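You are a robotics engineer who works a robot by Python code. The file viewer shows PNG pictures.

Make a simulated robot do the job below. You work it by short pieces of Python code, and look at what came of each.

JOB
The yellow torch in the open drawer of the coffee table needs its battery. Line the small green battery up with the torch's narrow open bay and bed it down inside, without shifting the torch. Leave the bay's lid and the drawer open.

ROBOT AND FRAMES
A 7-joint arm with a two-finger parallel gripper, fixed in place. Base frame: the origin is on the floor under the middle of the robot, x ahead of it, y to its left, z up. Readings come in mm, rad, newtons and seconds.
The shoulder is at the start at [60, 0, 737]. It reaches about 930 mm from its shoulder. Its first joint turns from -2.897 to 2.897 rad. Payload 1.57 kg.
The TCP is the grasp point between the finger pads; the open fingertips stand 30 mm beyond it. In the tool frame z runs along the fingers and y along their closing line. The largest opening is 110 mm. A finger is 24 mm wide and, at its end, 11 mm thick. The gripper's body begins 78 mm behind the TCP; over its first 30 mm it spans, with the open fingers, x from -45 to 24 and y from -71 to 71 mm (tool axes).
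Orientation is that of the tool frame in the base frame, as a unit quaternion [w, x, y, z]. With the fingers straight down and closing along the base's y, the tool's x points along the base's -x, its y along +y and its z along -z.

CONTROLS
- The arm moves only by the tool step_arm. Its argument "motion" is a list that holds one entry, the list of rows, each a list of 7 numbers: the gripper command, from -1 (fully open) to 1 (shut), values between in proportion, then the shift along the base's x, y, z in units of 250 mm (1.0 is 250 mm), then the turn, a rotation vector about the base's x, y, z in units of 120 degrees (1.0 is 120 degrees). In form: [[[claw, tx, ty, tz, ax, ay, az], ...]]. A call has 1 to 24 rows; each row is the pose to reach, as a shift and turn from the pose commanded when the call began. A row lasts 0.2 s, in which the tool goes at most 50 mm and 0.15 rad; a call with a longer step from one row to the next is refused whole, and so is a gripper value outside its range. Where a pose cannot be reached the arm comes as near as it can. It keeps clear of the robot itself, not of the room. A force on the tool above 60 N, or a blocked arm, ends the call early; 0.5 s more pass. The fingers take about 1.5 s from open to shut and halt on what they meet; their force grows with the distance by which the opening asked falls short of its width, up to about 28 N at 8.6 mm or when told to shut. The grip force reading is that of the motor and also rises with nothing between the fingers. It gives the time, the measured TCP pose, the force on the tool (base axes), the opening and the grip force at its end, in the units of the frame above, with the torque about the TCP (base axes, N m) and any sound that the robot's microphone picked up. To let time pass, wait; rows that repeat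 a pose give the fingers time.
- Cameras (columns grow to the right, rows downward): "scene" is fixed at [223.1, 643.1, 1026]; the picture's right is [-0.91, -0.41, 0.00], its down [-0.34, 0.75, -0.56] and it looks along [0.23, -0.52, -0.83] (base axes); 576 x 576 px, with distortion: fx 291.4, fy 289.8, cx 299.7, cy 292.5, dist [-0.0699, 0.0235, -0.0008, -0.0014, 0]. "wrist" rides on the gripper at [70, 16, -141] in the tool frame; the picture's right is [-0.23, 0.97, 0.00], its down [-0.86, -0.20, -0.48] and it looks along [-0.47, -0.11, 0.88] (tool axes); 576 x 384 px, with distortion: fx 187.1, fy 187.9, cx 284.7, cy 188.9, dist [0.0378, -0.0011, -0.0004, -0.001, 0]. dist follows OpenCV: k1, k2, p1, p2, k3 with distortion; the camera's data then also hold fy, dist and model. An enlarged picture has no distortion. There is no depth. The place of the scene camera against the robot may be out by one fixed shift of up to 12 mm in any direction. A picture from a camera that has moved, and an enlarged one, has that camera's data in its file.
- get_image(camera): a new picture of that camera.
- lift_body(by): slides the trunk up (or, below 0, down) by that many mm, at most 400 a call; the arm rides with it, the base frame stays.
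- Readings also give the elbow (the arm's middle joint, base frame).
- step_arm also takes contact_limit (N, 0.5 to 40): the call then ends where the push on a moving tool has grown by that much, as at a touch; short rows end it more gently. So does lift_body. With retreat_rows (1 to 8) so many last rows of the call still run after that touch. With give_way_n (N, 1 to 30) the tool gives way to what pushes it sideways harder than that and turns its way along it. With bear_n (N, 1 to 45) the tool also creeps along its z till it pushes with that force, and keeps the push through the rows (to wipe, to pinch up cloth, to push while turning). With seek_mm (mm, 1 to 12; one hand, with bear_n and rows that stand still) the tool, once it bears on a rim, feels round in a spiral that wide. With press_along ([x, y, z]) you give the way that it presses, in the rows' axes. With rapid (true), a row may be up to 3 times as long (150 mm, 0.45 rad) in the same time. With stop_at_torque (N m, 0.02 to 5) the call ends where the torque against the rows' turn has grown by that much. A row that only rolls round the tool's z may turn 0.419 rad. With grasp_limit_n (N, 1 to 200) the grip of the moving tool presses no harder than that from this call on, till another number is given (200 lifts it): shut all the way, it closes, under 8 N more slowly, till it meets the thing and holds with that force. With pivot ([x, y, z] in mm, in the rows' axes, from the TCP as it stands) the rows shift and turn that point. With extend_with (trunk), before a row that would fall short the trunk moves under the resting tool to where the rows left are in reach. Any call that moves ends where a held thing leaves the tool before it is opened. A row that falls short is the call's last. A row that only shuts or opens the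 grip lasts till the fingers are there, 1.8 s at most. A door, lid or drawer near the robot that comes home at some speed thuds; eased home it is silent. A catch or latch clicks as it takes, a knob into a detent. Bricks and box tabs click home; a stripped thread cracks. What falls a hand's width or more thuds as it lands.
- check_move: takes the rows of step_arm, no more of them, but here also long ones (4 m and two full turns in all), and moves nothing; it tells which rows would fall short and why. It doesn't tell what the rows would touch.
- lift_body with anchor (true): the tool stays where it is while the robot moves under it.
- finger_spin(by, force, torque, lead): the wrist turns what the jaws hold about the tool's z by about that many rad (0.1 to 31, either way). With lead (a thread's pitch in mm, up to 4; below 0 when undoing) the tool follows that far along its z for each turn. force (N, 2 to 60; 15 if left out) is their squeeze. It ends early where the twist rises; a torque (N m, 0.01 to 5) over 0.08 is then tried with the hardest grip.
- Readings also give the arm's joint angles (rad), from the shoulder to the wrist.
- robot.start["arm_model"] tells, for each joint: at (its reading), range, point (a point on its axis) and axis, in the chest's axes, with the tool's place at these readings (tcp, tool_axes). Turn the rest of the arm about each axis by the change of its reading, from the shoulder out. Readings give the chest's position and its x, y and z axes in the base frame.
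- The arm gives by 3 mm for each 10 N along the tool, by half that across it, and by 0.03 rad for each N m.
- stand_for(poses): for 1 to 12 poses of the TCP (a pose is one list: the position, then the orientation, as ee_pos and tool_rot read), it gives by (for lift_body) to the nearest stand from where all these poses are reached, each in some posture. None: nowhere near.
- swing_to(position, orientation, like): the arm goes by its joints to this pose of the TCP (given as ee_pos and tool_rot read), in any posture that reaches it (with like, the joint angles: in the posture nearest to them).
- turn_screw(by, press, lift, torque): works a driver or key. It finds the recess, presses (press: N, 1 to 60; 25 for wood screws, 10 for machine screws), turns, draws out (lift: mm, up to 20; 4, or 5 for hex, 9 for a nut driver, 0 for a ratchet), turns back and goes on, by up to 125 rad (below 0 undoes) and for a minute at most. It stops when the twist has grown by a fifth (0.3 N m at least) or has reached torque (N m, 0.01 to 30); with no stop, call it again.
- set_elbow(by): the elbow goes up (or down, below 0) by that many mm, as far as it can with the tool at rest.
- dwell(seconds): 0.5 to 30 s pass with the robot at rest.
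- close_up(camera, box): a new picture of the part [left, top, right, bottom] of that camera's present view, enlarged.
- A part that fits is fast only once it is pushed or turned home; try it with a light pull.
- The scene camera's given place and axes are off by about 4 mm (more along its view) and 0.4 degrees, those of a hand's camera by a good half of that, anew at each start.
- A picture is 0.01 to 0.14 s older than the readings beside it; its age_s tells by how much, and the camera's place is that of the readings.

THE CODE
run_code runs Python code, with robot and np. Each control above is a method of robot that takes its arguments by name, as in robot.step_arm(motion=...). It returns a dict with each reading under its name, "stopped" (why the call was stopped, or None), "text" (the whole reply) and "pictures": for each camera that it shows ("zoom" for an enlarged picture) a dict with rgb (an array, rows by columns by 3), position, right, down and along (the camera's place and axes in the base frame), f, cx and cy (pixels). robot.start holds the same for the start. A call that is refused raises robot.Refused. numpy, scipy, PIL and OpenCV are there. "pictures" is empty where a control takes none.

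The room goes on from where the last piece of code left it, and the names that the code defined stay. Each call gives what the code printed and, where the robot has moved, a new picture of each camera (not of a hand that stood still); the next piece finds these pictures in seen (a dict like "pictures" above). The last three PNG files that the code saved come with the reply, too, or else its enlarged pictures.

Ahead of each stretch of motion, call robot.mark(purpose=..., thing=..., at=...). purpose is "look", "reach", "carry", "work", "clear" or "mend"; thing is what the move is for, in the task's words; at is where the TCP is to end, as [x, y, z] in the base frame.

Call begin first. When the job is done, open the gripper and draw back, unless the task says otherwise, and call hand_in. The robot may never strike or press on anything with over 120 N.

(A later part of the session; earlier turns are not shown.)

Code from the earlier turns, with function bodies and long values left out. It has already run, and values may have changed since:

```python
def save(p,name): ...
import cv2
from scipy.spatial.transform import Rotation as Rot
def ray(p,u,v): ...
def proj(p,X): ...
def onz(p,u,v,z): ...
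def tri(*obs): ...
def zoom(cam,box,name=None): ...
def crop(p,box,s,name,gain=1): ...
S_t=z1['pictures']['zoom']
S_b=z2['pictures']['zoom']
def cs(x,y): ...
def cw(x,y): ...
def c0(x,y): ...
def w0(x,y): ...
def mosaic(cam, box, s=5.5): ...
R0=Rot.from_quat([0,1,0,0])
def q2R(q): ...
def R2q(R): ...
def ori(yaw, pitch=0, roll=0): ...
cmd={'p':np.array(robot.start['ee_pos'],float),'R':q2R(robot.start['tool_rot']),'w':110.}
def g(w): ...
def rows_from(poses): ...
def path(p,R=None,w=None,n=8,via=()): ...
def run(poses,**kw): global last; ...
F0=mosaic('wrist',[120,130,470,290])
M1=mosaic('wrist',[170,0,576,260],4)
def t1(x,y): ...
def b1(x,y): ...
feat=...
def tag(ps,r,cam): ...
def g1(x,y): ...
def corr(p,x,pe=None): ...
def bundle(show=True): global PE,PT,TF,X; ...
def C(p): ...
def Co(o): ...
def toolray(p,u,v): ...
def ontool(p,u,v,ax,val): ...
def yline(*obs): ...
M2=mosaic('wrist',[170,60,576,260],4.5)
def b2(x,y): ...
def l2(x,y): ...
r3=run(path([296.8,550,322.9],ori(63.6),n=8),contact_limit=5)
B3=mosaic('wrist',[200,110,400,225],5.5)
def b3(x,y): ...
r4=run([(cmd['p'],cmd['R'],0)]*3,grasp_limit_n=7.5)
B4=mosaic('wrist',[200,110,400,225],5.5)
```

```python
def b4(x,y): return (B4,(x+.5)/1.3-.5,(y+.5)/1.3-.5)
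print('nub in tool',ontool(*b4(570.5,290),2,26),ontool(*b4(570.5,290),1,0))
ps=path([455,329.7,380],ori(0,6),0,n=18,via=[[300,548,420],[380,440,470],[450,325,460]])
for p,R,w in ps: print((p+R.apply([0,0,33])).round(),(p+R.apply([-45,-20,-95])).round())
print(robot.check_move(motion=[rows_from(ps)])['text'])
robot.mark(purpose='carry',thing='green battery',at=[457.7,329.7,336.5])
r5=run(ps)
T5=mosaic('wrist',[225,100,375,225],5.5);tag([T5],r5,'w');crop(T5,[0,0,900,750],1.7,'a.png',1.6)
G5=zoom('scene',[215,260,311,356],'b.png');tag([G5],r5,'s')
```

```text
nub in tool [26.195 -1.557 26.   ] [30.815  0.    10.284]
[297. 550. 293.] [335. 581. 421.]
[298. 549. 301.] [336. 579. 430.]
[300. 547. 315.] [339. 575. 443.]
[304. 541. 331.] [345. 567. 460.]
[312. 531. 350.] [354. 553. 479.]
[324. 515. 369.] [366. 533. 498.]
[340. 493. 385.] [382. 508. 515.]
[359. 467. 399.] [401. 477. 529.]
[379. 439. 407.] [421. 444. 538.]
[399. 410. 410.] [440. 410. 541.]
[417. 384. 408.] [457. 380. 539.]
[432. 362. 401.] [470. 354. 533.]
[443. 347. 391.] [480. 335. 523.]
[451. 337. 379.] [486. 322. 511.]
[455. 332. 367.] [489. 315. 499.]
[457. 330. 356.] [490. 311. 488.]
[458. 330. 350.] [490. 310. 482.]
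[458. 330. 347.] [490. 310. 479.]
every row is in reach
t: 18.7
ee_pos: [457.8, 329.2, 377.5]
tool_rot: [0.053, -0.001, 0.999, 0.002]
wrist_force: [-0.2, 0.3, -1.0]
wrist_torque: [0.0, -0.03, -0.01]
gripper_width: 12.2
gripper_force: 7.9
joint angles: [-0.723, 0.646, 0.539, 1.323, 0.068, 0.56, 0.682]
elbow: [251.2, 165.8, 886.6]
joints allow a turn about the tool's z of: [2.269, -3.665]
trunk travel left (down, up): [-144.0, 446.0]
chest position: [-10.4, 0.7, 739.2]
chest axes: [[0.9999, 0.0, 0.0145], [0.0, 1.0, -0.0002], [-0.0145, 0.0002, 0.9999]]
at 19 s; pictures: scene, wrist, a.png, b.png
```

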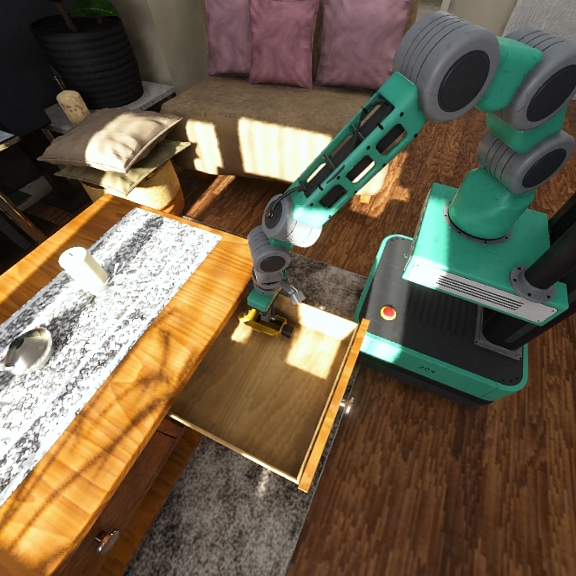

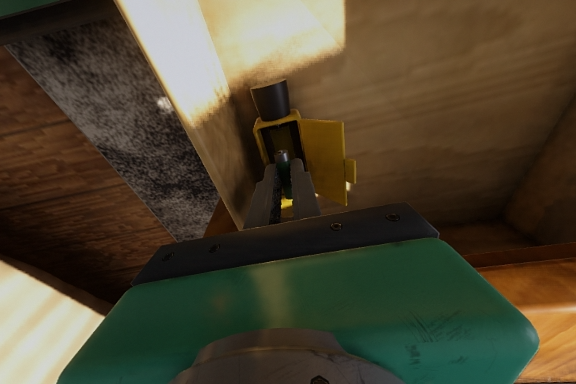

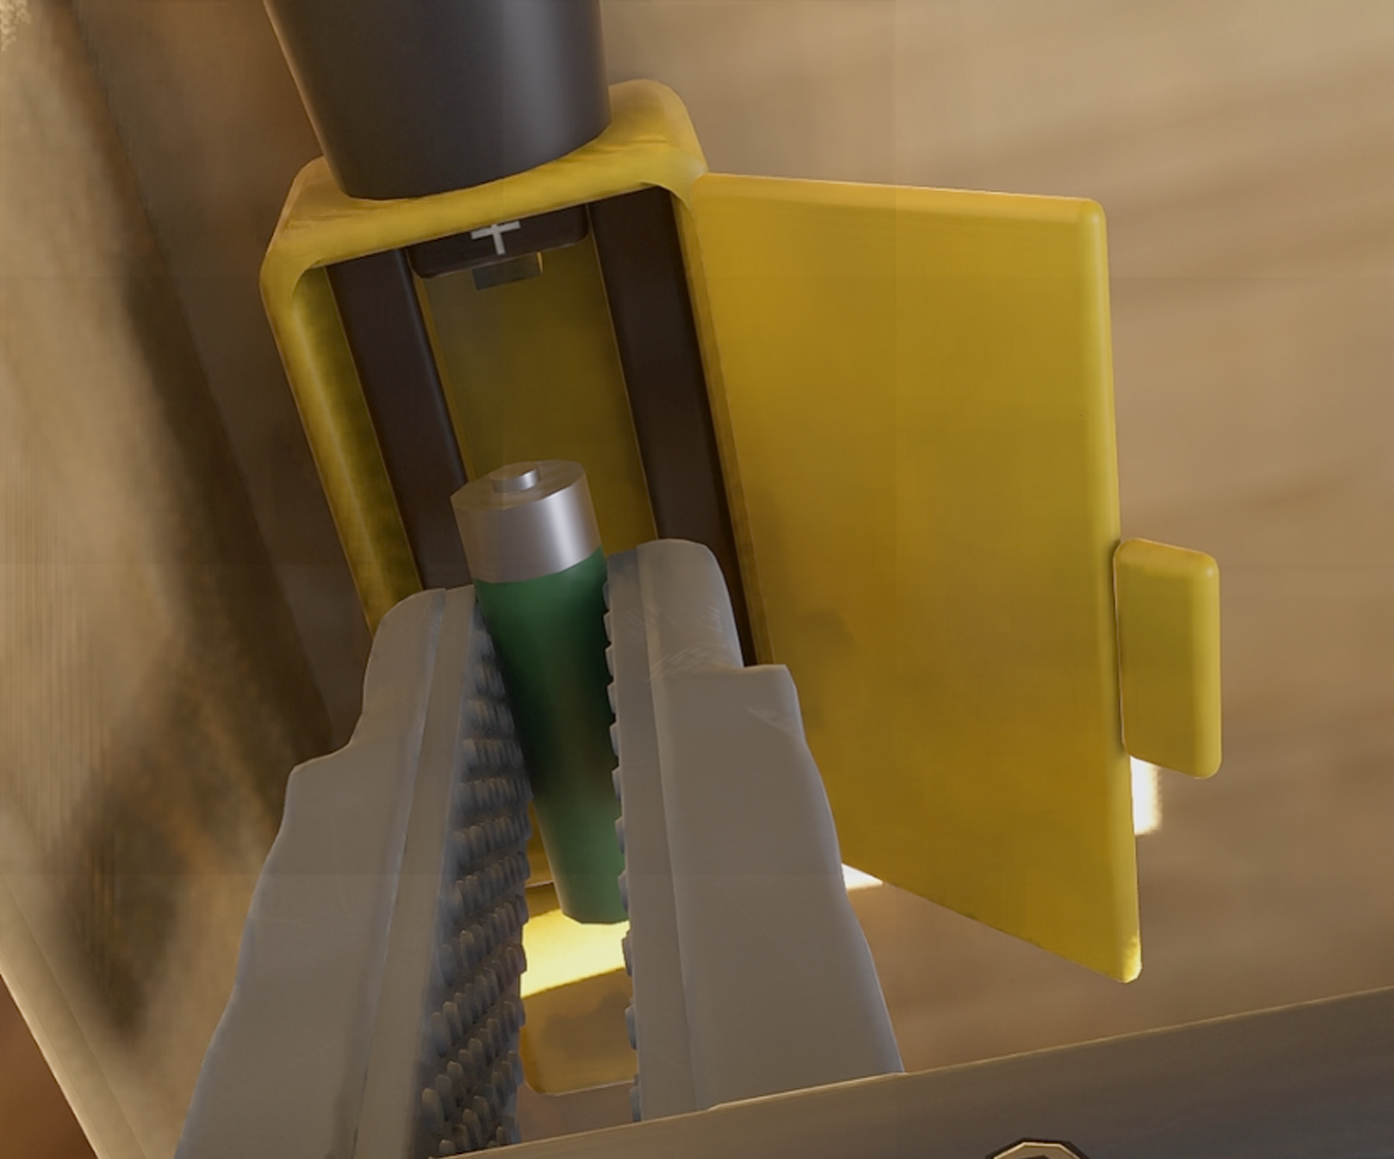

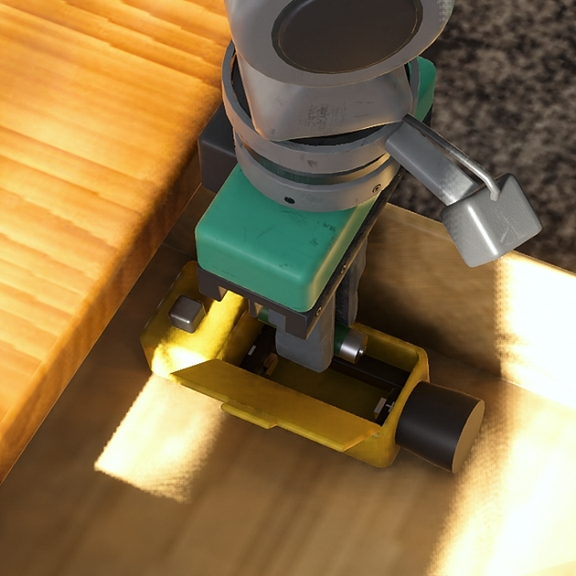

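```python
def t5(x,y): return (T5,(x+.5)/1.7-.5,(y+.5)/1.7-.5)
feat['lidfree lens']=feat['lidfree lens'][:4]+(t5(1096,210),)
feat['lidfree far']=feat['lidfree far'][:3]+(t5(1134,977),)
feat['plusc +y']=feat['plusc +y'][:3]+(t5(543,274),)
feat['plusc -y']=(cs(752,473),t1(396,320),t5(477,290))
feat['plus']=(cs(776,499),t5(497,231))
feat['held nub']=((G5,361,348),t5(513,473))
bundle()
for n,uv in [('L in',(474,585)),('R in',(609,556)),('L seam',(445,589)),('R seam',(637,547)),('L out',(372,640)),('R out',(722,575)),('L step',(291,770)),('R step',(787,666))]:
    print(n,ontool(*t5(*uv),0,11.7))
R=q2R(r5['tool_rot']);print('nub tool',R.inv().apply(PT['held nub']-r5['ee_pos']))
zr=PT['plus'][2]-.3
for n,a,z in [('-y out',(327,267),zr),('-y out',(421,586),zr),('-y in',(410,270),zr),('-y in',(468,480),zr),('+y in',(592,230),zr),('+y in',(657,538),zr),('+y out',(673,200),zr),('+y out',(756,660),zr)]:
    print(n,onz(*Co(t5(*a)),z).round(1))
crop(G5,[180,250,460,470],4,'a.png',1.8)
```

```text
cost 19.80653536560053 98 wrist [-1.404 -2.796 -3.777 -0.106 -0.115 -0.146  0.018] scene [-1.578  4.842 -1.495  0.06  -0.053 -0.033 -0.004]
{0.0: array([-0.077, -0.04 ,  0.003,  0.001,  0.044, -0.017]), 3.5: array([ 0.33 , -0.143,  0.012, -0.007, -0.035, -0.011]), 6.2: array([-0.446, -0.025, -0.076,  0.032, -0.014,  0.004]), 9.2: array([-0.284, -0.115, -0.104, -0.004,  0.003,  0.011]), 18.7: array([ 0.086,  0.099,  0.391,  0.004,  0.008, -0.007])}
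lidfree lens [417.3 382.6 366.1] [0.6 0.4 1.1]
hinge lens [417.5 352.1 330. ] [0.8 0.5 1.6]
minus [498.5 329.6 303.9] [1.  0.5 1.4]
lidfree far [501.3 382.5 366.1] [0.9 0.5 1.2]
plusc +y [431.9 333.8 300.7] [0.8 0.4 1.7]
sun [259.8 406.8 290.2] [0.6 0.6 1.9]
nub [260.9 540.6 295.2] [0.5 0.7 1.8]
spring -y [488.2 325.4 300.6] [1.  0.6 1.5]
bat minus [283.4 585.8 295.6] [0.6 0.9 1.8]
panel corner [223.6 653.4 414.7] [0.6 1.1 1.2]
plusc -y [432.2 325.5 300. ] [1.  0.5 2.4]
plus [424.9 329.9 303.9] [1.  0.5 2.6]
held nub [436.5 328.8 347.6] [1.8 0.6 4.1]
scrA [ 22.6  46.  -85.9]
scrB [ 22.6  25.2 -85.9]
rail [ 22.6  54.9 -78. ]
tip [11.5  0.3 30. ]
fscr [  6.5  15.6 -69. ]
step [11.9 15.2 -7.3]
L in [11.7   -8.182 34.052]
R in [11.7    6.606 33.936]
L seam [ 11.7   -11.435  34.76 ]
R seam [11.7    9.674 34.814]
L out [ 11.7   -18.589  24.45 ]
R out [11.7   17.775 21.636]
L step [ 11.7   -23.448  -2.924]
R step [11.7   21.503 -2.773]
nub tool [24.384 -0.514 27.439]
-y out [424.4 309.3 303.6]
-y out [467.4 309.  303.6]
-y in [427.  318.7 303.6]
-y in [454.4 318.8 303.6]
+y in [427.4 340.7 303.6]
+y in [467.9 340.6 303.6]
+y out [426.2 350.6 303.6]
+y out [488.9 350.3 303.6]
at 19 s; pictures: a.png
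```

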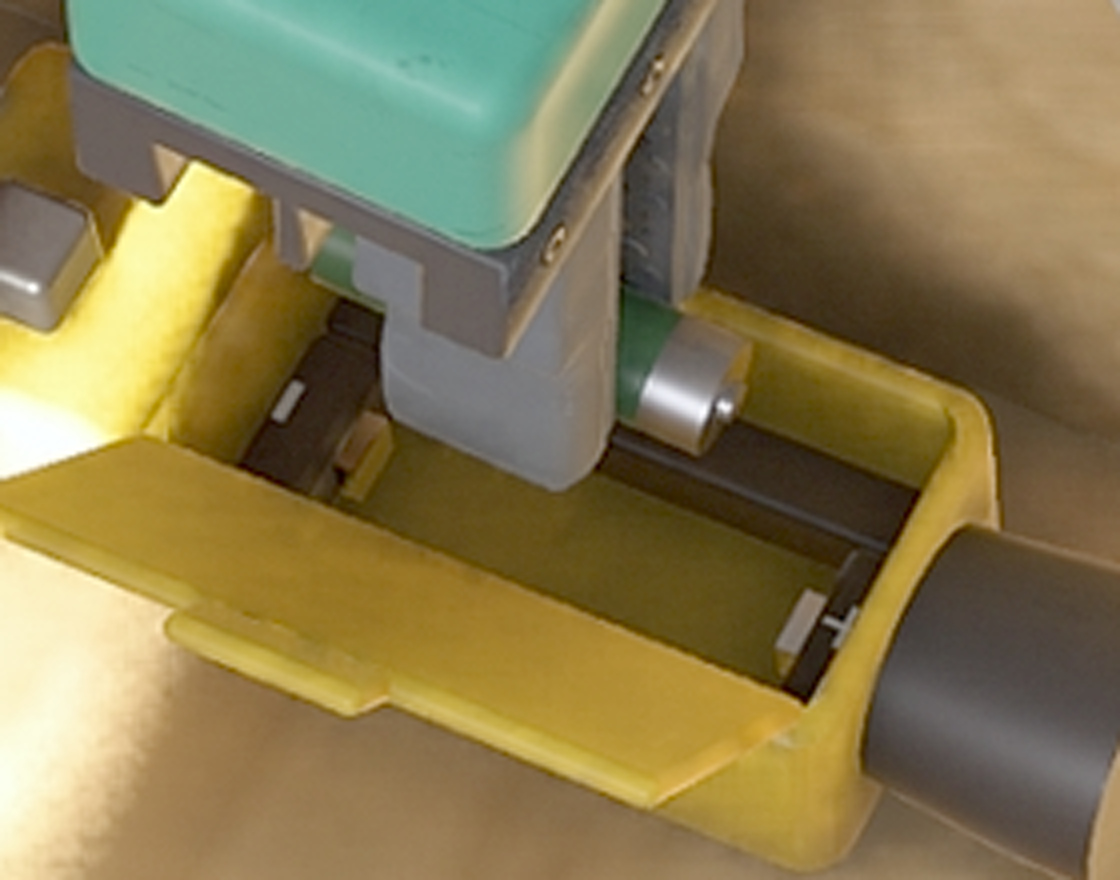

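```python
for n,o in [('F0 L',(F0,586,237)),('F0 R',(F0,1196,103)),('M1 L',(M1,282,663)),('M1 R',(M1,623,588)),('M2 L',(M2,325,490)),('M2 R',(M2,694,410)),('B3 L',b3(305,431)),('B3 R',b3(893,300)),('B4 L',b4(540,377)),('B4 R',b4(642,355)),('T5 L',t5(474,585)),('T5 R',t5(609,556))]:
    print(n,ontool(*o,0,11.7),ontool(*o,2,30))
for n,o in [('F0',(F0,1172,527)),('M1',(M1,660,883)),('M2',(M2,743,739)),('F0',(F0,1477,475)),('M1',(M1,882,844)),('M2',(M2,992,696)),('B3',b3(1366,757)),('B4',b4(1366,757))]:
    print(n,ontool(*o,0,22.6))
for p in (F0,M1,M2,B3,B4,T5):
    R=q2R(p['r']['tool_rot']).inv();print(R.apply(p['position']-p['r']['ee_pos']),R.apply(p['along']),R.apply(p['right']))
```

```text
F0 L [ 11.7   -55.117  29.599] [ 11.557 -55.284  30.   ]
F0 R [11.7   55.512 29.841] [11.643 55.547 30.   ]
M1 L [ 11.7   -42.41   27.991] [ 10.973 -43.103  30.   ]
M1 R [11.7   42.236 28.378] [11.115 42.477 30.   ]
M2 L [ 11.7   -41.84   27.361] [ 10.74 -42.72  30.  ]
M2 R [11.7   38.753 27.024] [10.615 39.174 30.   ]
B3 L [ 11.7   -41.905  30.653] [ 11.937 -41.685  30.   ]
B3 R [11.7   40.882 31.9  ] [12.384 40.615 30.   ]
B4 L [11.7   -9.833 37.054] [14.216 -8.85  30.   ]
B4 R [11.7    4.864 36.872] [14.153  5.256 30.   ]
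T5 L [11.7   -8.182 34.052] [13.166 -7.628 30.   ]
T5 R [11.7    6.606 33.936] [13.125  6.815 30.   ]
F0 [ 22.6    25.204 -85.849]
M1 [ 22.6    25.126 -86.059]
M2 [ 22.6    23.296 -85.618]
F0 [ 22.6    45.931 -85.957]
M1 [ 22.6    46.027 -85.988]
M2 [ 22.6    43.975 -85.651]
B3 [ 22.6    46.183 -84.351]
B4 [ 22.6    45.176 -81.751]
[  68.918   17.1   -141.038] [-0.464 -0.109  0.879] [-0.227  0.974  0.   ]
[  69.219   17.078 -141.397] [-0.465 -0.11   0.878] [-0.227  0.974  0.001]
[  69.02    15.177 -140.534] [-0.467 -0.109  0.877] [-0.227  0.974 -0.   ]
[  70.14    16.731 -140.773] [-0.466 -0.11   0.878] [-0.227  0.974  0.002]
[  70.782   15.395 -139.137] [-0.463 -0.111  0.879] [-0.229  0.973  0.002]
[  71.249   16.405 -140.968] [-0.467 -0.107  0.877] [-0.226  0.974 -0.001]
at 19 s; pictures: none, as the robot has not moved
```

```python
def axes(p): return np.array([p['right'],p['down'],p['along']]).T
pics=(F0,M1,M2,B3,B4,T5)
mR=Rot.concatenate([q2R(p['r']['tool_rot']).inv()*Rot.from_matrix(axes(p)) for p in pics]).mean();mt=np.array([70,16.3,-140.7])
def toolpose(p):
    R=Rot.from_matrix(axes(p))*mR.inv();return p['position']-R.apply(mt),R
def fix(p):
    t,R=toolpose(p);print(p['r']['ee_pos'],t,(R*R0.inv()).as_euler('ZXY',degrees=True));p['r']['ee_pos']=t;p['r']['tool_rot']=R2q(R)
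for p in pics: fix(p)
bundle()
for n,uv in [('L in',(474,585)),('R in',(609,556)),('L out',(372,640)),('R out',(722,575)),('L step',(291,770)),('R step',(787,666))]:
    print(n,ontool(*t5(*uv),0,11.7))
for n in('nub','bat minus'): print(q2R(r3['tool_rot']).inv().apply(PT[n]-r3['ee_pos']))
print('nub',ontool(*t5(513,473),2,26),q2R(r5['tool_rot']).inv().apply(PT['held nub']-r5['ee_pos']))
```

```text
[355.6, 114.1, 603.4] [356.37  115.012 603.572] [-0.002  0.047  0.012]
[372.2, 345.1, 493.3] [372.583 346.07  493.993] [24.951  0.091 -0.016]
[299.2, 545.3, 383.6] [300.693 545.984 383.566] [63.513  0.152  0.075]
[298.4, 549.3, 321.3] [298.155 549.391 321.449] [63.472  0.133  0.093]
[298.2, 550.8, 321.7] [298.754 549.257 319.991] [63.485 -0.117  0.035]
[457.8, 329.2, 377.5] [456.799 329.604 377.771] [ 0.212  0.299 -6.181]
cost 18.866350473139143 98 wrist [-0.464 -2.075 -3.881 -0.038 -0.078 -0.176  0.013] scene [-2.558  4.751 -2.24   0.015 -0.033 -0.14  -0.008]
{0.0: array([-0.104, -0.109, -0.008, -0.015,  0.052,  0.   ]), 3.5: array([ 0.366, -0.245,  0.085, -0.014, -0.036,  0.01 ]), 6.2: array([-0.122,  0.035, -0.079,  0.035, -0.019,  0.02 ]), 9.2: array([-0.029, -0.116, -0.078, -0.004, -0.001,  0.011]), 18.7: array([-0.304,  0.231,  0.212,  0.002,  0.016,  0.002])}
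lidfree lens [417.5 383.6 366.3] [0.7 0.4 1.1]
hinge lens [417.6 353.2 330.2] [0.8 0.5 1.6]
minus [498.6 330.8 304.2] [1.  0.5 1.4]
lidfree far [501.4 383.6 366.3] [0.9 0.5 1.2]
plusc +y [432.  334.8 300.9] [0.8 0.4 1.7]
sun [259.7 407.7 290.8] [0.6 0.6 1.9]
nub [260.6 541.5 295.7] [0.5 0.7 1.8]
spring -y [488.3 326.5 300.8] [1.1 0.6 1.5]
bat minus [283.1 586.7 296.1] [0.6 0.9 1.8]
panel corner [223.4 654.2 415.2] [0.6 1.  1.2]
plusc -y [432.3 326.6 300.1] [1.  0.5 2.4]
plus [425.1 330.9 304.1] [1.  0.5 2.6]
held nub [436.7 329.8 347.8] [1.7 0.6 4. ]
scrA [ 22.8  46.  -86. ]
scrB [ 22.8  25.2 -86. ]
rail [ 22.7  55.  -78. ]
tip [11.6  0.4 30. ]
fscr [  6.5  15.7 -69.1]
step [11.9 15.3 -7.3]
L in [11.7   -7.118 29.858]
R in [11.7    7.323 29.734]
L out [ 11.7   -17.26   20.415]
R out [11.7   18.236 17.628]
L step [ 11.7   -21.93   -6.476]
R step [11.7   21.89  -6.342]
[23.794 30.006 25.87 ]
[-26.69   30.123  25.409]
nub [23.613  0.085 26.   ] [23.237  0.105 27.654]
at 19 s; pictures: none, as the robot has not moved
```

```python
robot.mark(purpose='carry',thing='green battery',at=[455.8,330.7,336])
r6=run(path([454.3,330.5,338],ori(0,6),0,n=10),contact_limit=3)
T6=mosaic('wrist',[225,100,375,225],5.5);tag([T6],r6,'w');fix(T6);crop(T6,[0,0,900,750],1.7,'a.png',1.8)
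G6=zoom('scene',[215,260,311,356],'b.png');tag([G6],r6,'s')
```

```text
t: 21.2
ee_pos: [456.0, 330.0, 335.2]
tool_rot: [0.053, -0.001, 0.999, 0.002]
wrist_force: [0.0, -0.2, -0.1]
wrist_torque: [-0.01, 0.0, 0.0]
gripper_width: 12.2
gripper_force: 8.1
joint angles: [-0.726, 0.75, 0.552, 1.257, 0.066, 0.51, 0.689]
elbow: [261.3, 178.5, 854.4]
joints allow a turn about the tool's z of: [2.269, -3.665]
trunk travel left (down, up): [-144.0, 446.0]
chest position: [-10.4, 0.7, 739.2]
chest axes: [[0.9999, 0.0, 0.0145], [0.0, 1.0, -0.0002], [-0.0145, 0.0002, 0.9999]]
[456.0, 330.0, 335.2] [455.494 331.003 336.041] [ 0.225  0.29  -6.091]
at 21 s; pictures: scene, wrist, a.png, b.png
```

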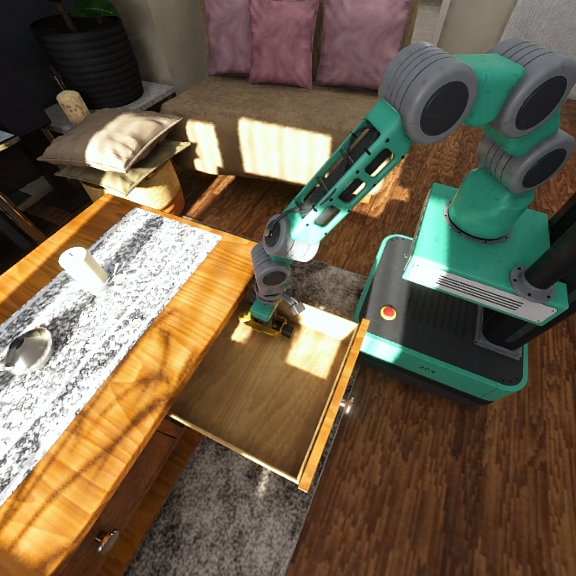

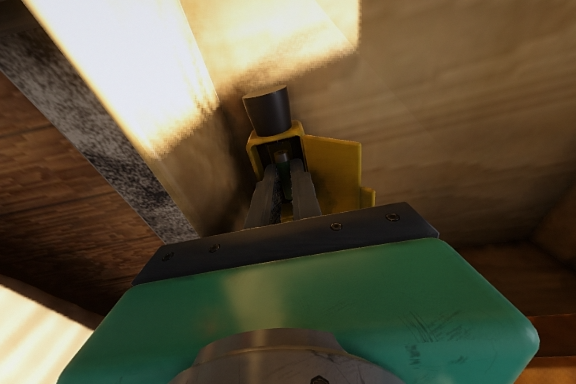

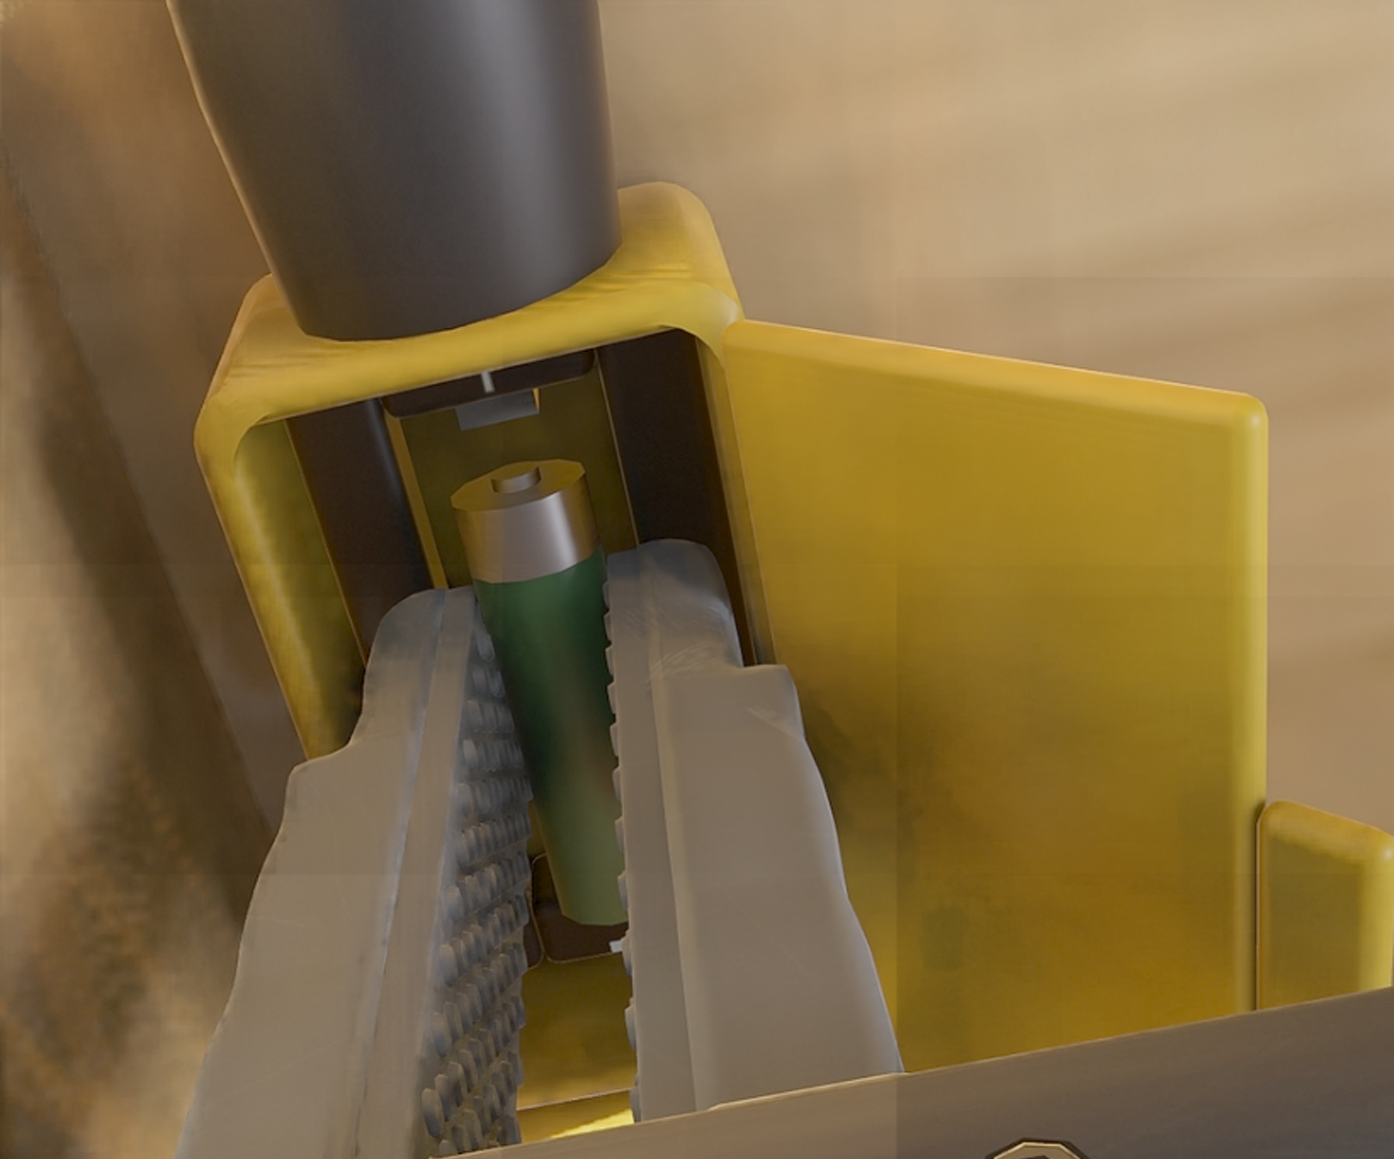

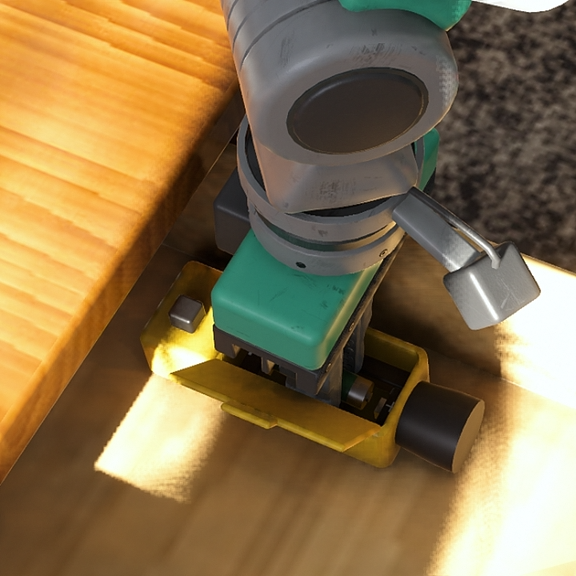

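```python
robot.mark(purpose='clear',thing='green battery',at=[455.5,331,336])
r7=run([(cmd['p'],cmd['R'],16.3)]*2)
T7=mosaic('wrist',[225,100,375,225],5.5);tag([T7],r7,'w');fix(T7);crop(T7,[0,0,900,750],1.7,'a.png',1.8)
G7=zoom('scene',[215,260,311,356],'b.png')
```

```text
t: 21.9
ee_pos: [454.7, 330.0, 335.5]
tool_rot: [0.053, -0.001, 0.999, 0.002]
wrist_force: [0.0, -0.4, 1.0]
mean force: [0.06, -0.04, 0.32]
wrist_torque: [-0.03, 0.04, 0.01]
gripper_width: 16.6
gripper_force: 0.2
joint angles: [-0.728, 0.749, 0.553, 1.26, 0.066, 0.508, 0.689]
elbow: [257.1, 178.5, 858.6]
joints allow a turn about the tool's z of: [2.269, -3.665]
trunk travel left (down, up): [-144.0, 446.0]
chest position: [-10.4, 0.7, 739.2]
chest axes: [[0.9999, 0.0, 0.0145], [0.0, 1.0, -0.0001], [-0.0145, 0.0001, 0.9999]]
[454.7, 330.0, 335.5] [454.739 330.347 335.852] [ 0.304  0.302 -6.101]
at 22 s; pictures: scene, wrist, a.png, b.png
```

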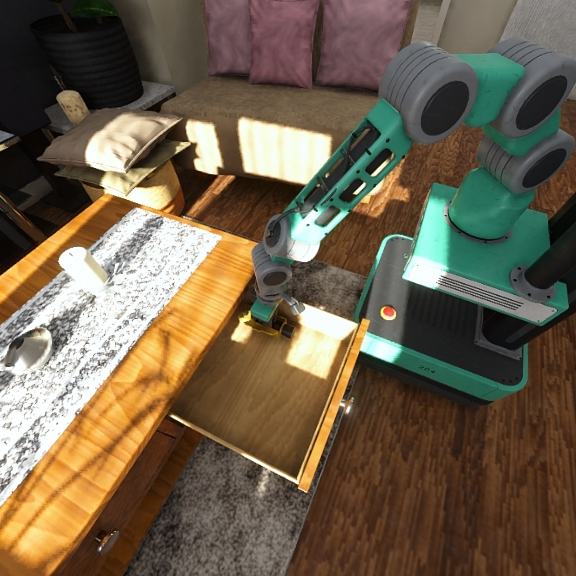

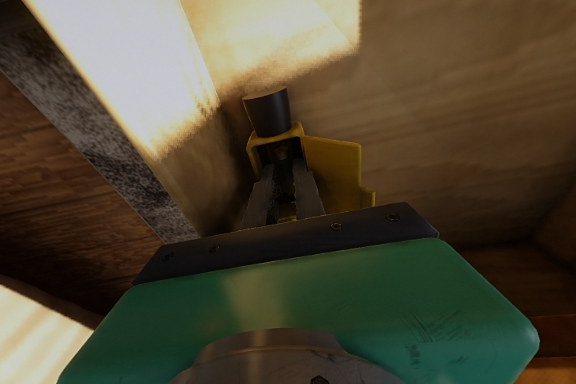

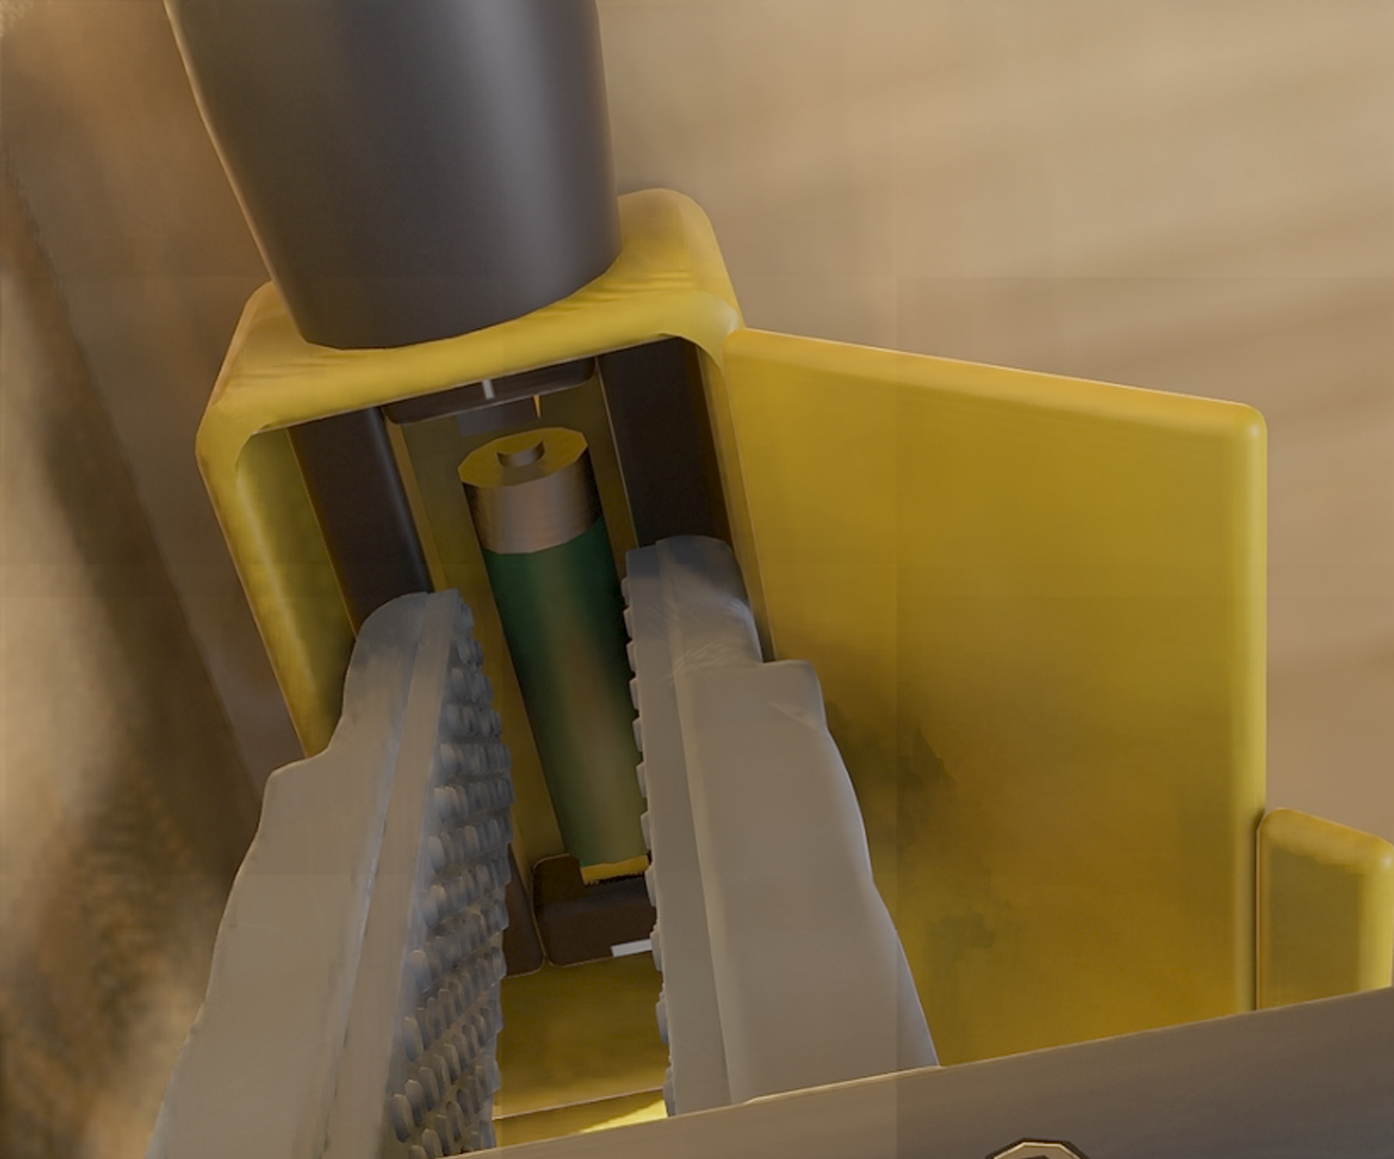

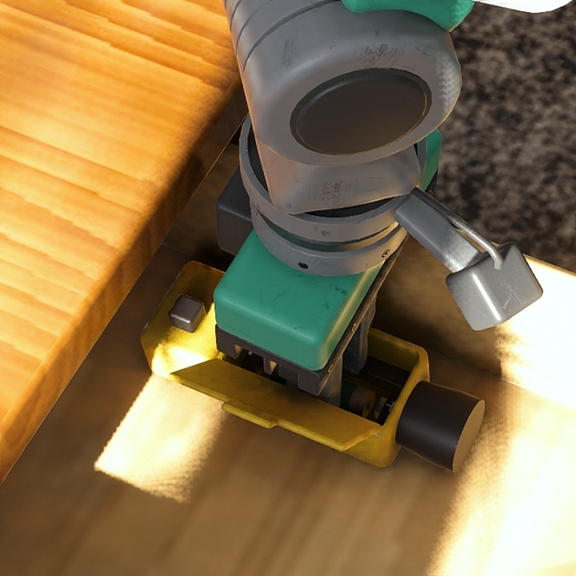

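```python
robot.mark(purpose='clear',thing='yellow torch',at=[415,330.5,510])
p0=cmd['p'].copy();ps=[]
for dz in [1,3,6.5,11,16,21.5,28,36,48,64,84,105,125,142,155,164,169.5,172]:
    dx=-dz*0.1-22*max(0,(dz-36)/136)**2
    ps.append((p0+[dx,0,dz],cmd['R'],16.3 if dz<125 else 110))
r8=run(ps)
T8=zoom('wrist',[235,100,331,164]);tag([T8],r8,'w');fix(T8);crop(T8,[100,0,500,384],3,'a.png',1.6)
G8=zoom('scene',[222,280,318,376]);tag([G8],r8,'s');crop(G8,[90,120,450,380],3,'b.png',1.6)
```

```text
t: 25.8
ee_pos: [415.2, 330.8, 507.4]
tool_rot: [0.052, 0.001, 0.999, 0.002]
wrist_force: [0.3, 0.3, 0.8]
wrist_torque: [0.0, -0.03, 0.04]
gripper_width: 110.1
gripper_force: 0.0
joint angles: [-0.78, 0.295, 0.497, 1.545, 0.08, 0.738, 0.726]
elbow: [189.4, 128.0, 968.5]
joints allow a turn about the tool's z of: [2.269, -3.665]
trunk travel left (down, up): [-144.0, 446.0]
chest position: [-10.4, 0.7, 739.2]
chest axes: [[0.9999, 0.0, 0.0145], [0.0, 1.0, -0.0001], [-0.0145, 0.0001, 0.9999]]
[415.2, 330.8, 507.4] [415.763 331.033 507.834] [-0.051  0.348 -5.893]
at 26 s; pictures: scene, wrist, a.png, b.png
```

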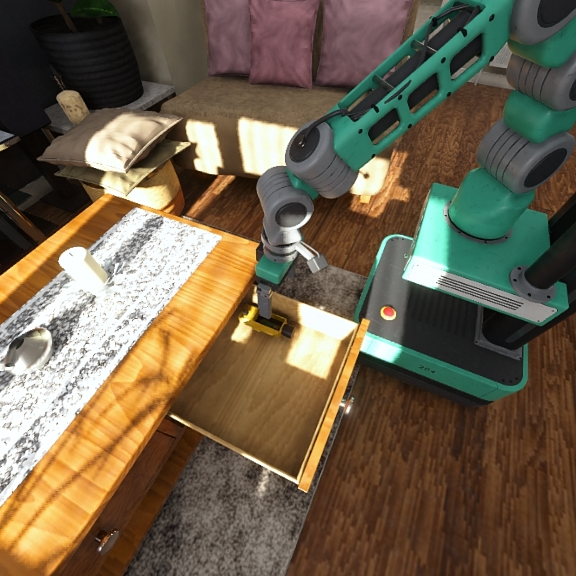

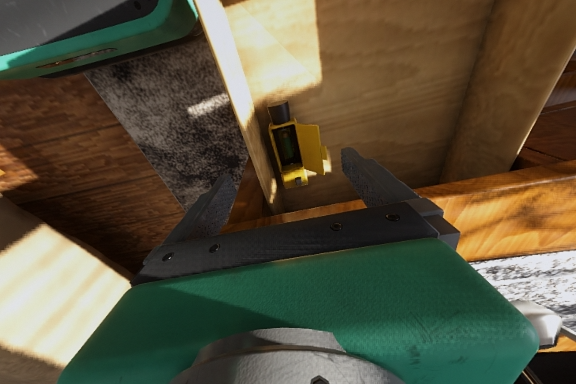

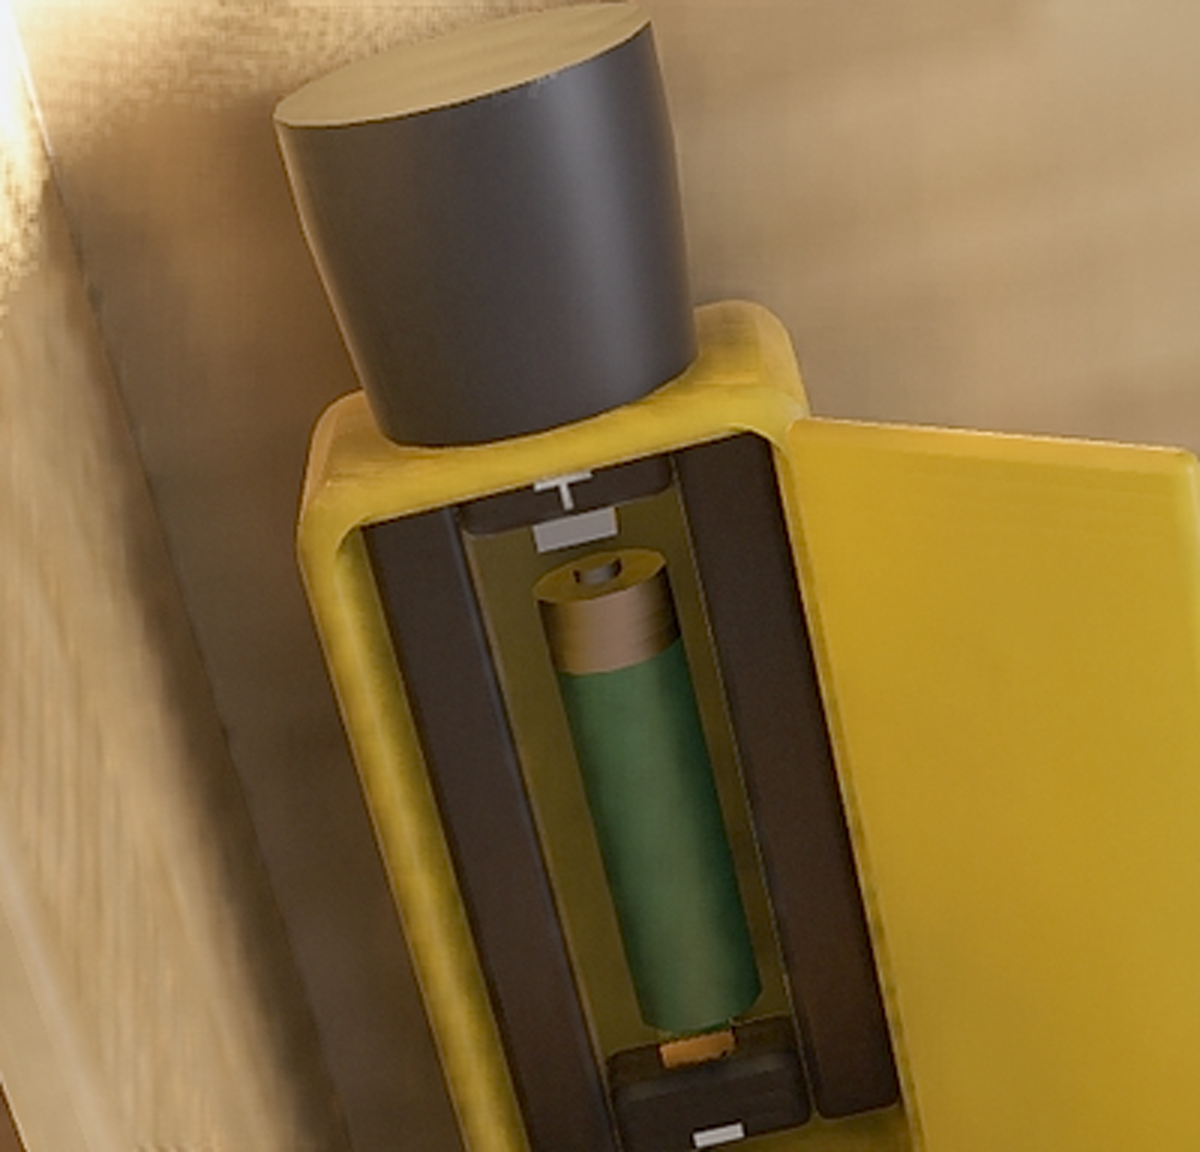

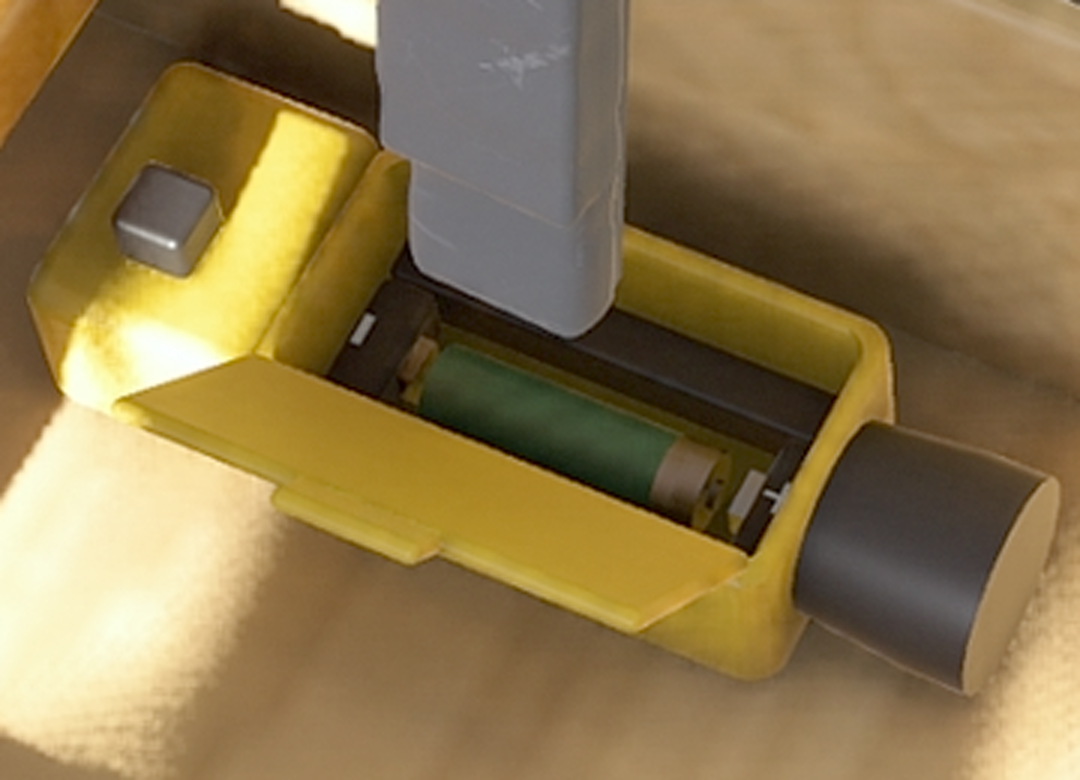

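```python
def t8(x,y): return (T8,100+(x+.5)/3-.5,(y+.5)/3-.5)
def g8(x,y): return (G8,)+cs(x,y)[1:]
print('nub',tri(Co(t8(596,562)),Co(g8(720,492))),'minus end',tri(Co(t8(702,1010)),Co(g8(431,385))))
print('mark on rail level',tri(Co(t8(718,1135)),Co(g8(362,329))),'bay floor',tri(Co(t8(618,1048)),Co(g8(443,327))))
gr=lambda p:cv2.cvtColor(p['rgb'][285:360,170:450],cv2.COLOR_RGB2GRAY).astype(np.float32)
print('torch shift px',cv2.phaseCorrelate(gr(S_t),gr(G8)))
D=zoom('scene',[247,390,343,486])
gr=lambda p:cv2.cvtColor(p['rgb'][400:576,200:450],cv2.COLOR_RGB2GRAY).astype(np.float32)
print('drawer shift px',cv2.phaseCorrelate(gr(S_b),gr(D)))
```

```text
nub (array([434.6, 331.6, 299.9]), [0.5, 0.5]) minus end (array([486.9, 331.6, 295.8]), [0.1, 0.1])
mark on rail level (array([498.9, 330.5, 303.1]), [0.3, 0.3]) bay floor (array([490. , 321.3, 295. ]), [0.6, 0.6])
torch shift px ((0.10885643892319763, 0.17798419923872189), 0.9659659186115971)
drawer shift px ((0.023120098331503414, -0.04288523392567356), 0.9739526158650716)
at 26 s; pictures: 159_zoom.png
```

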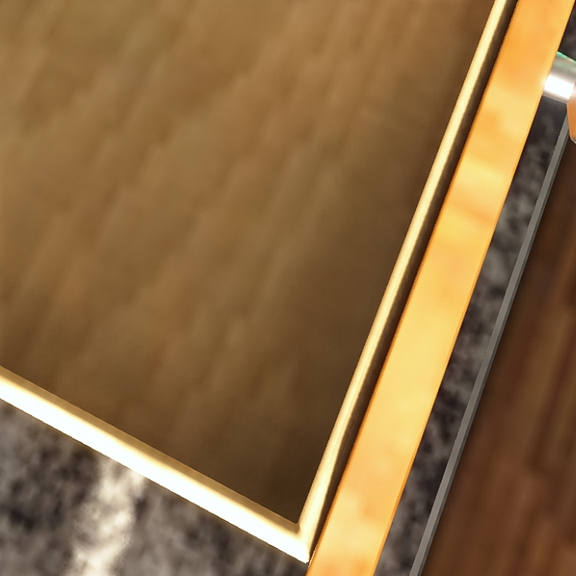

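Request:
hand_in()

```text
Handed in.
```

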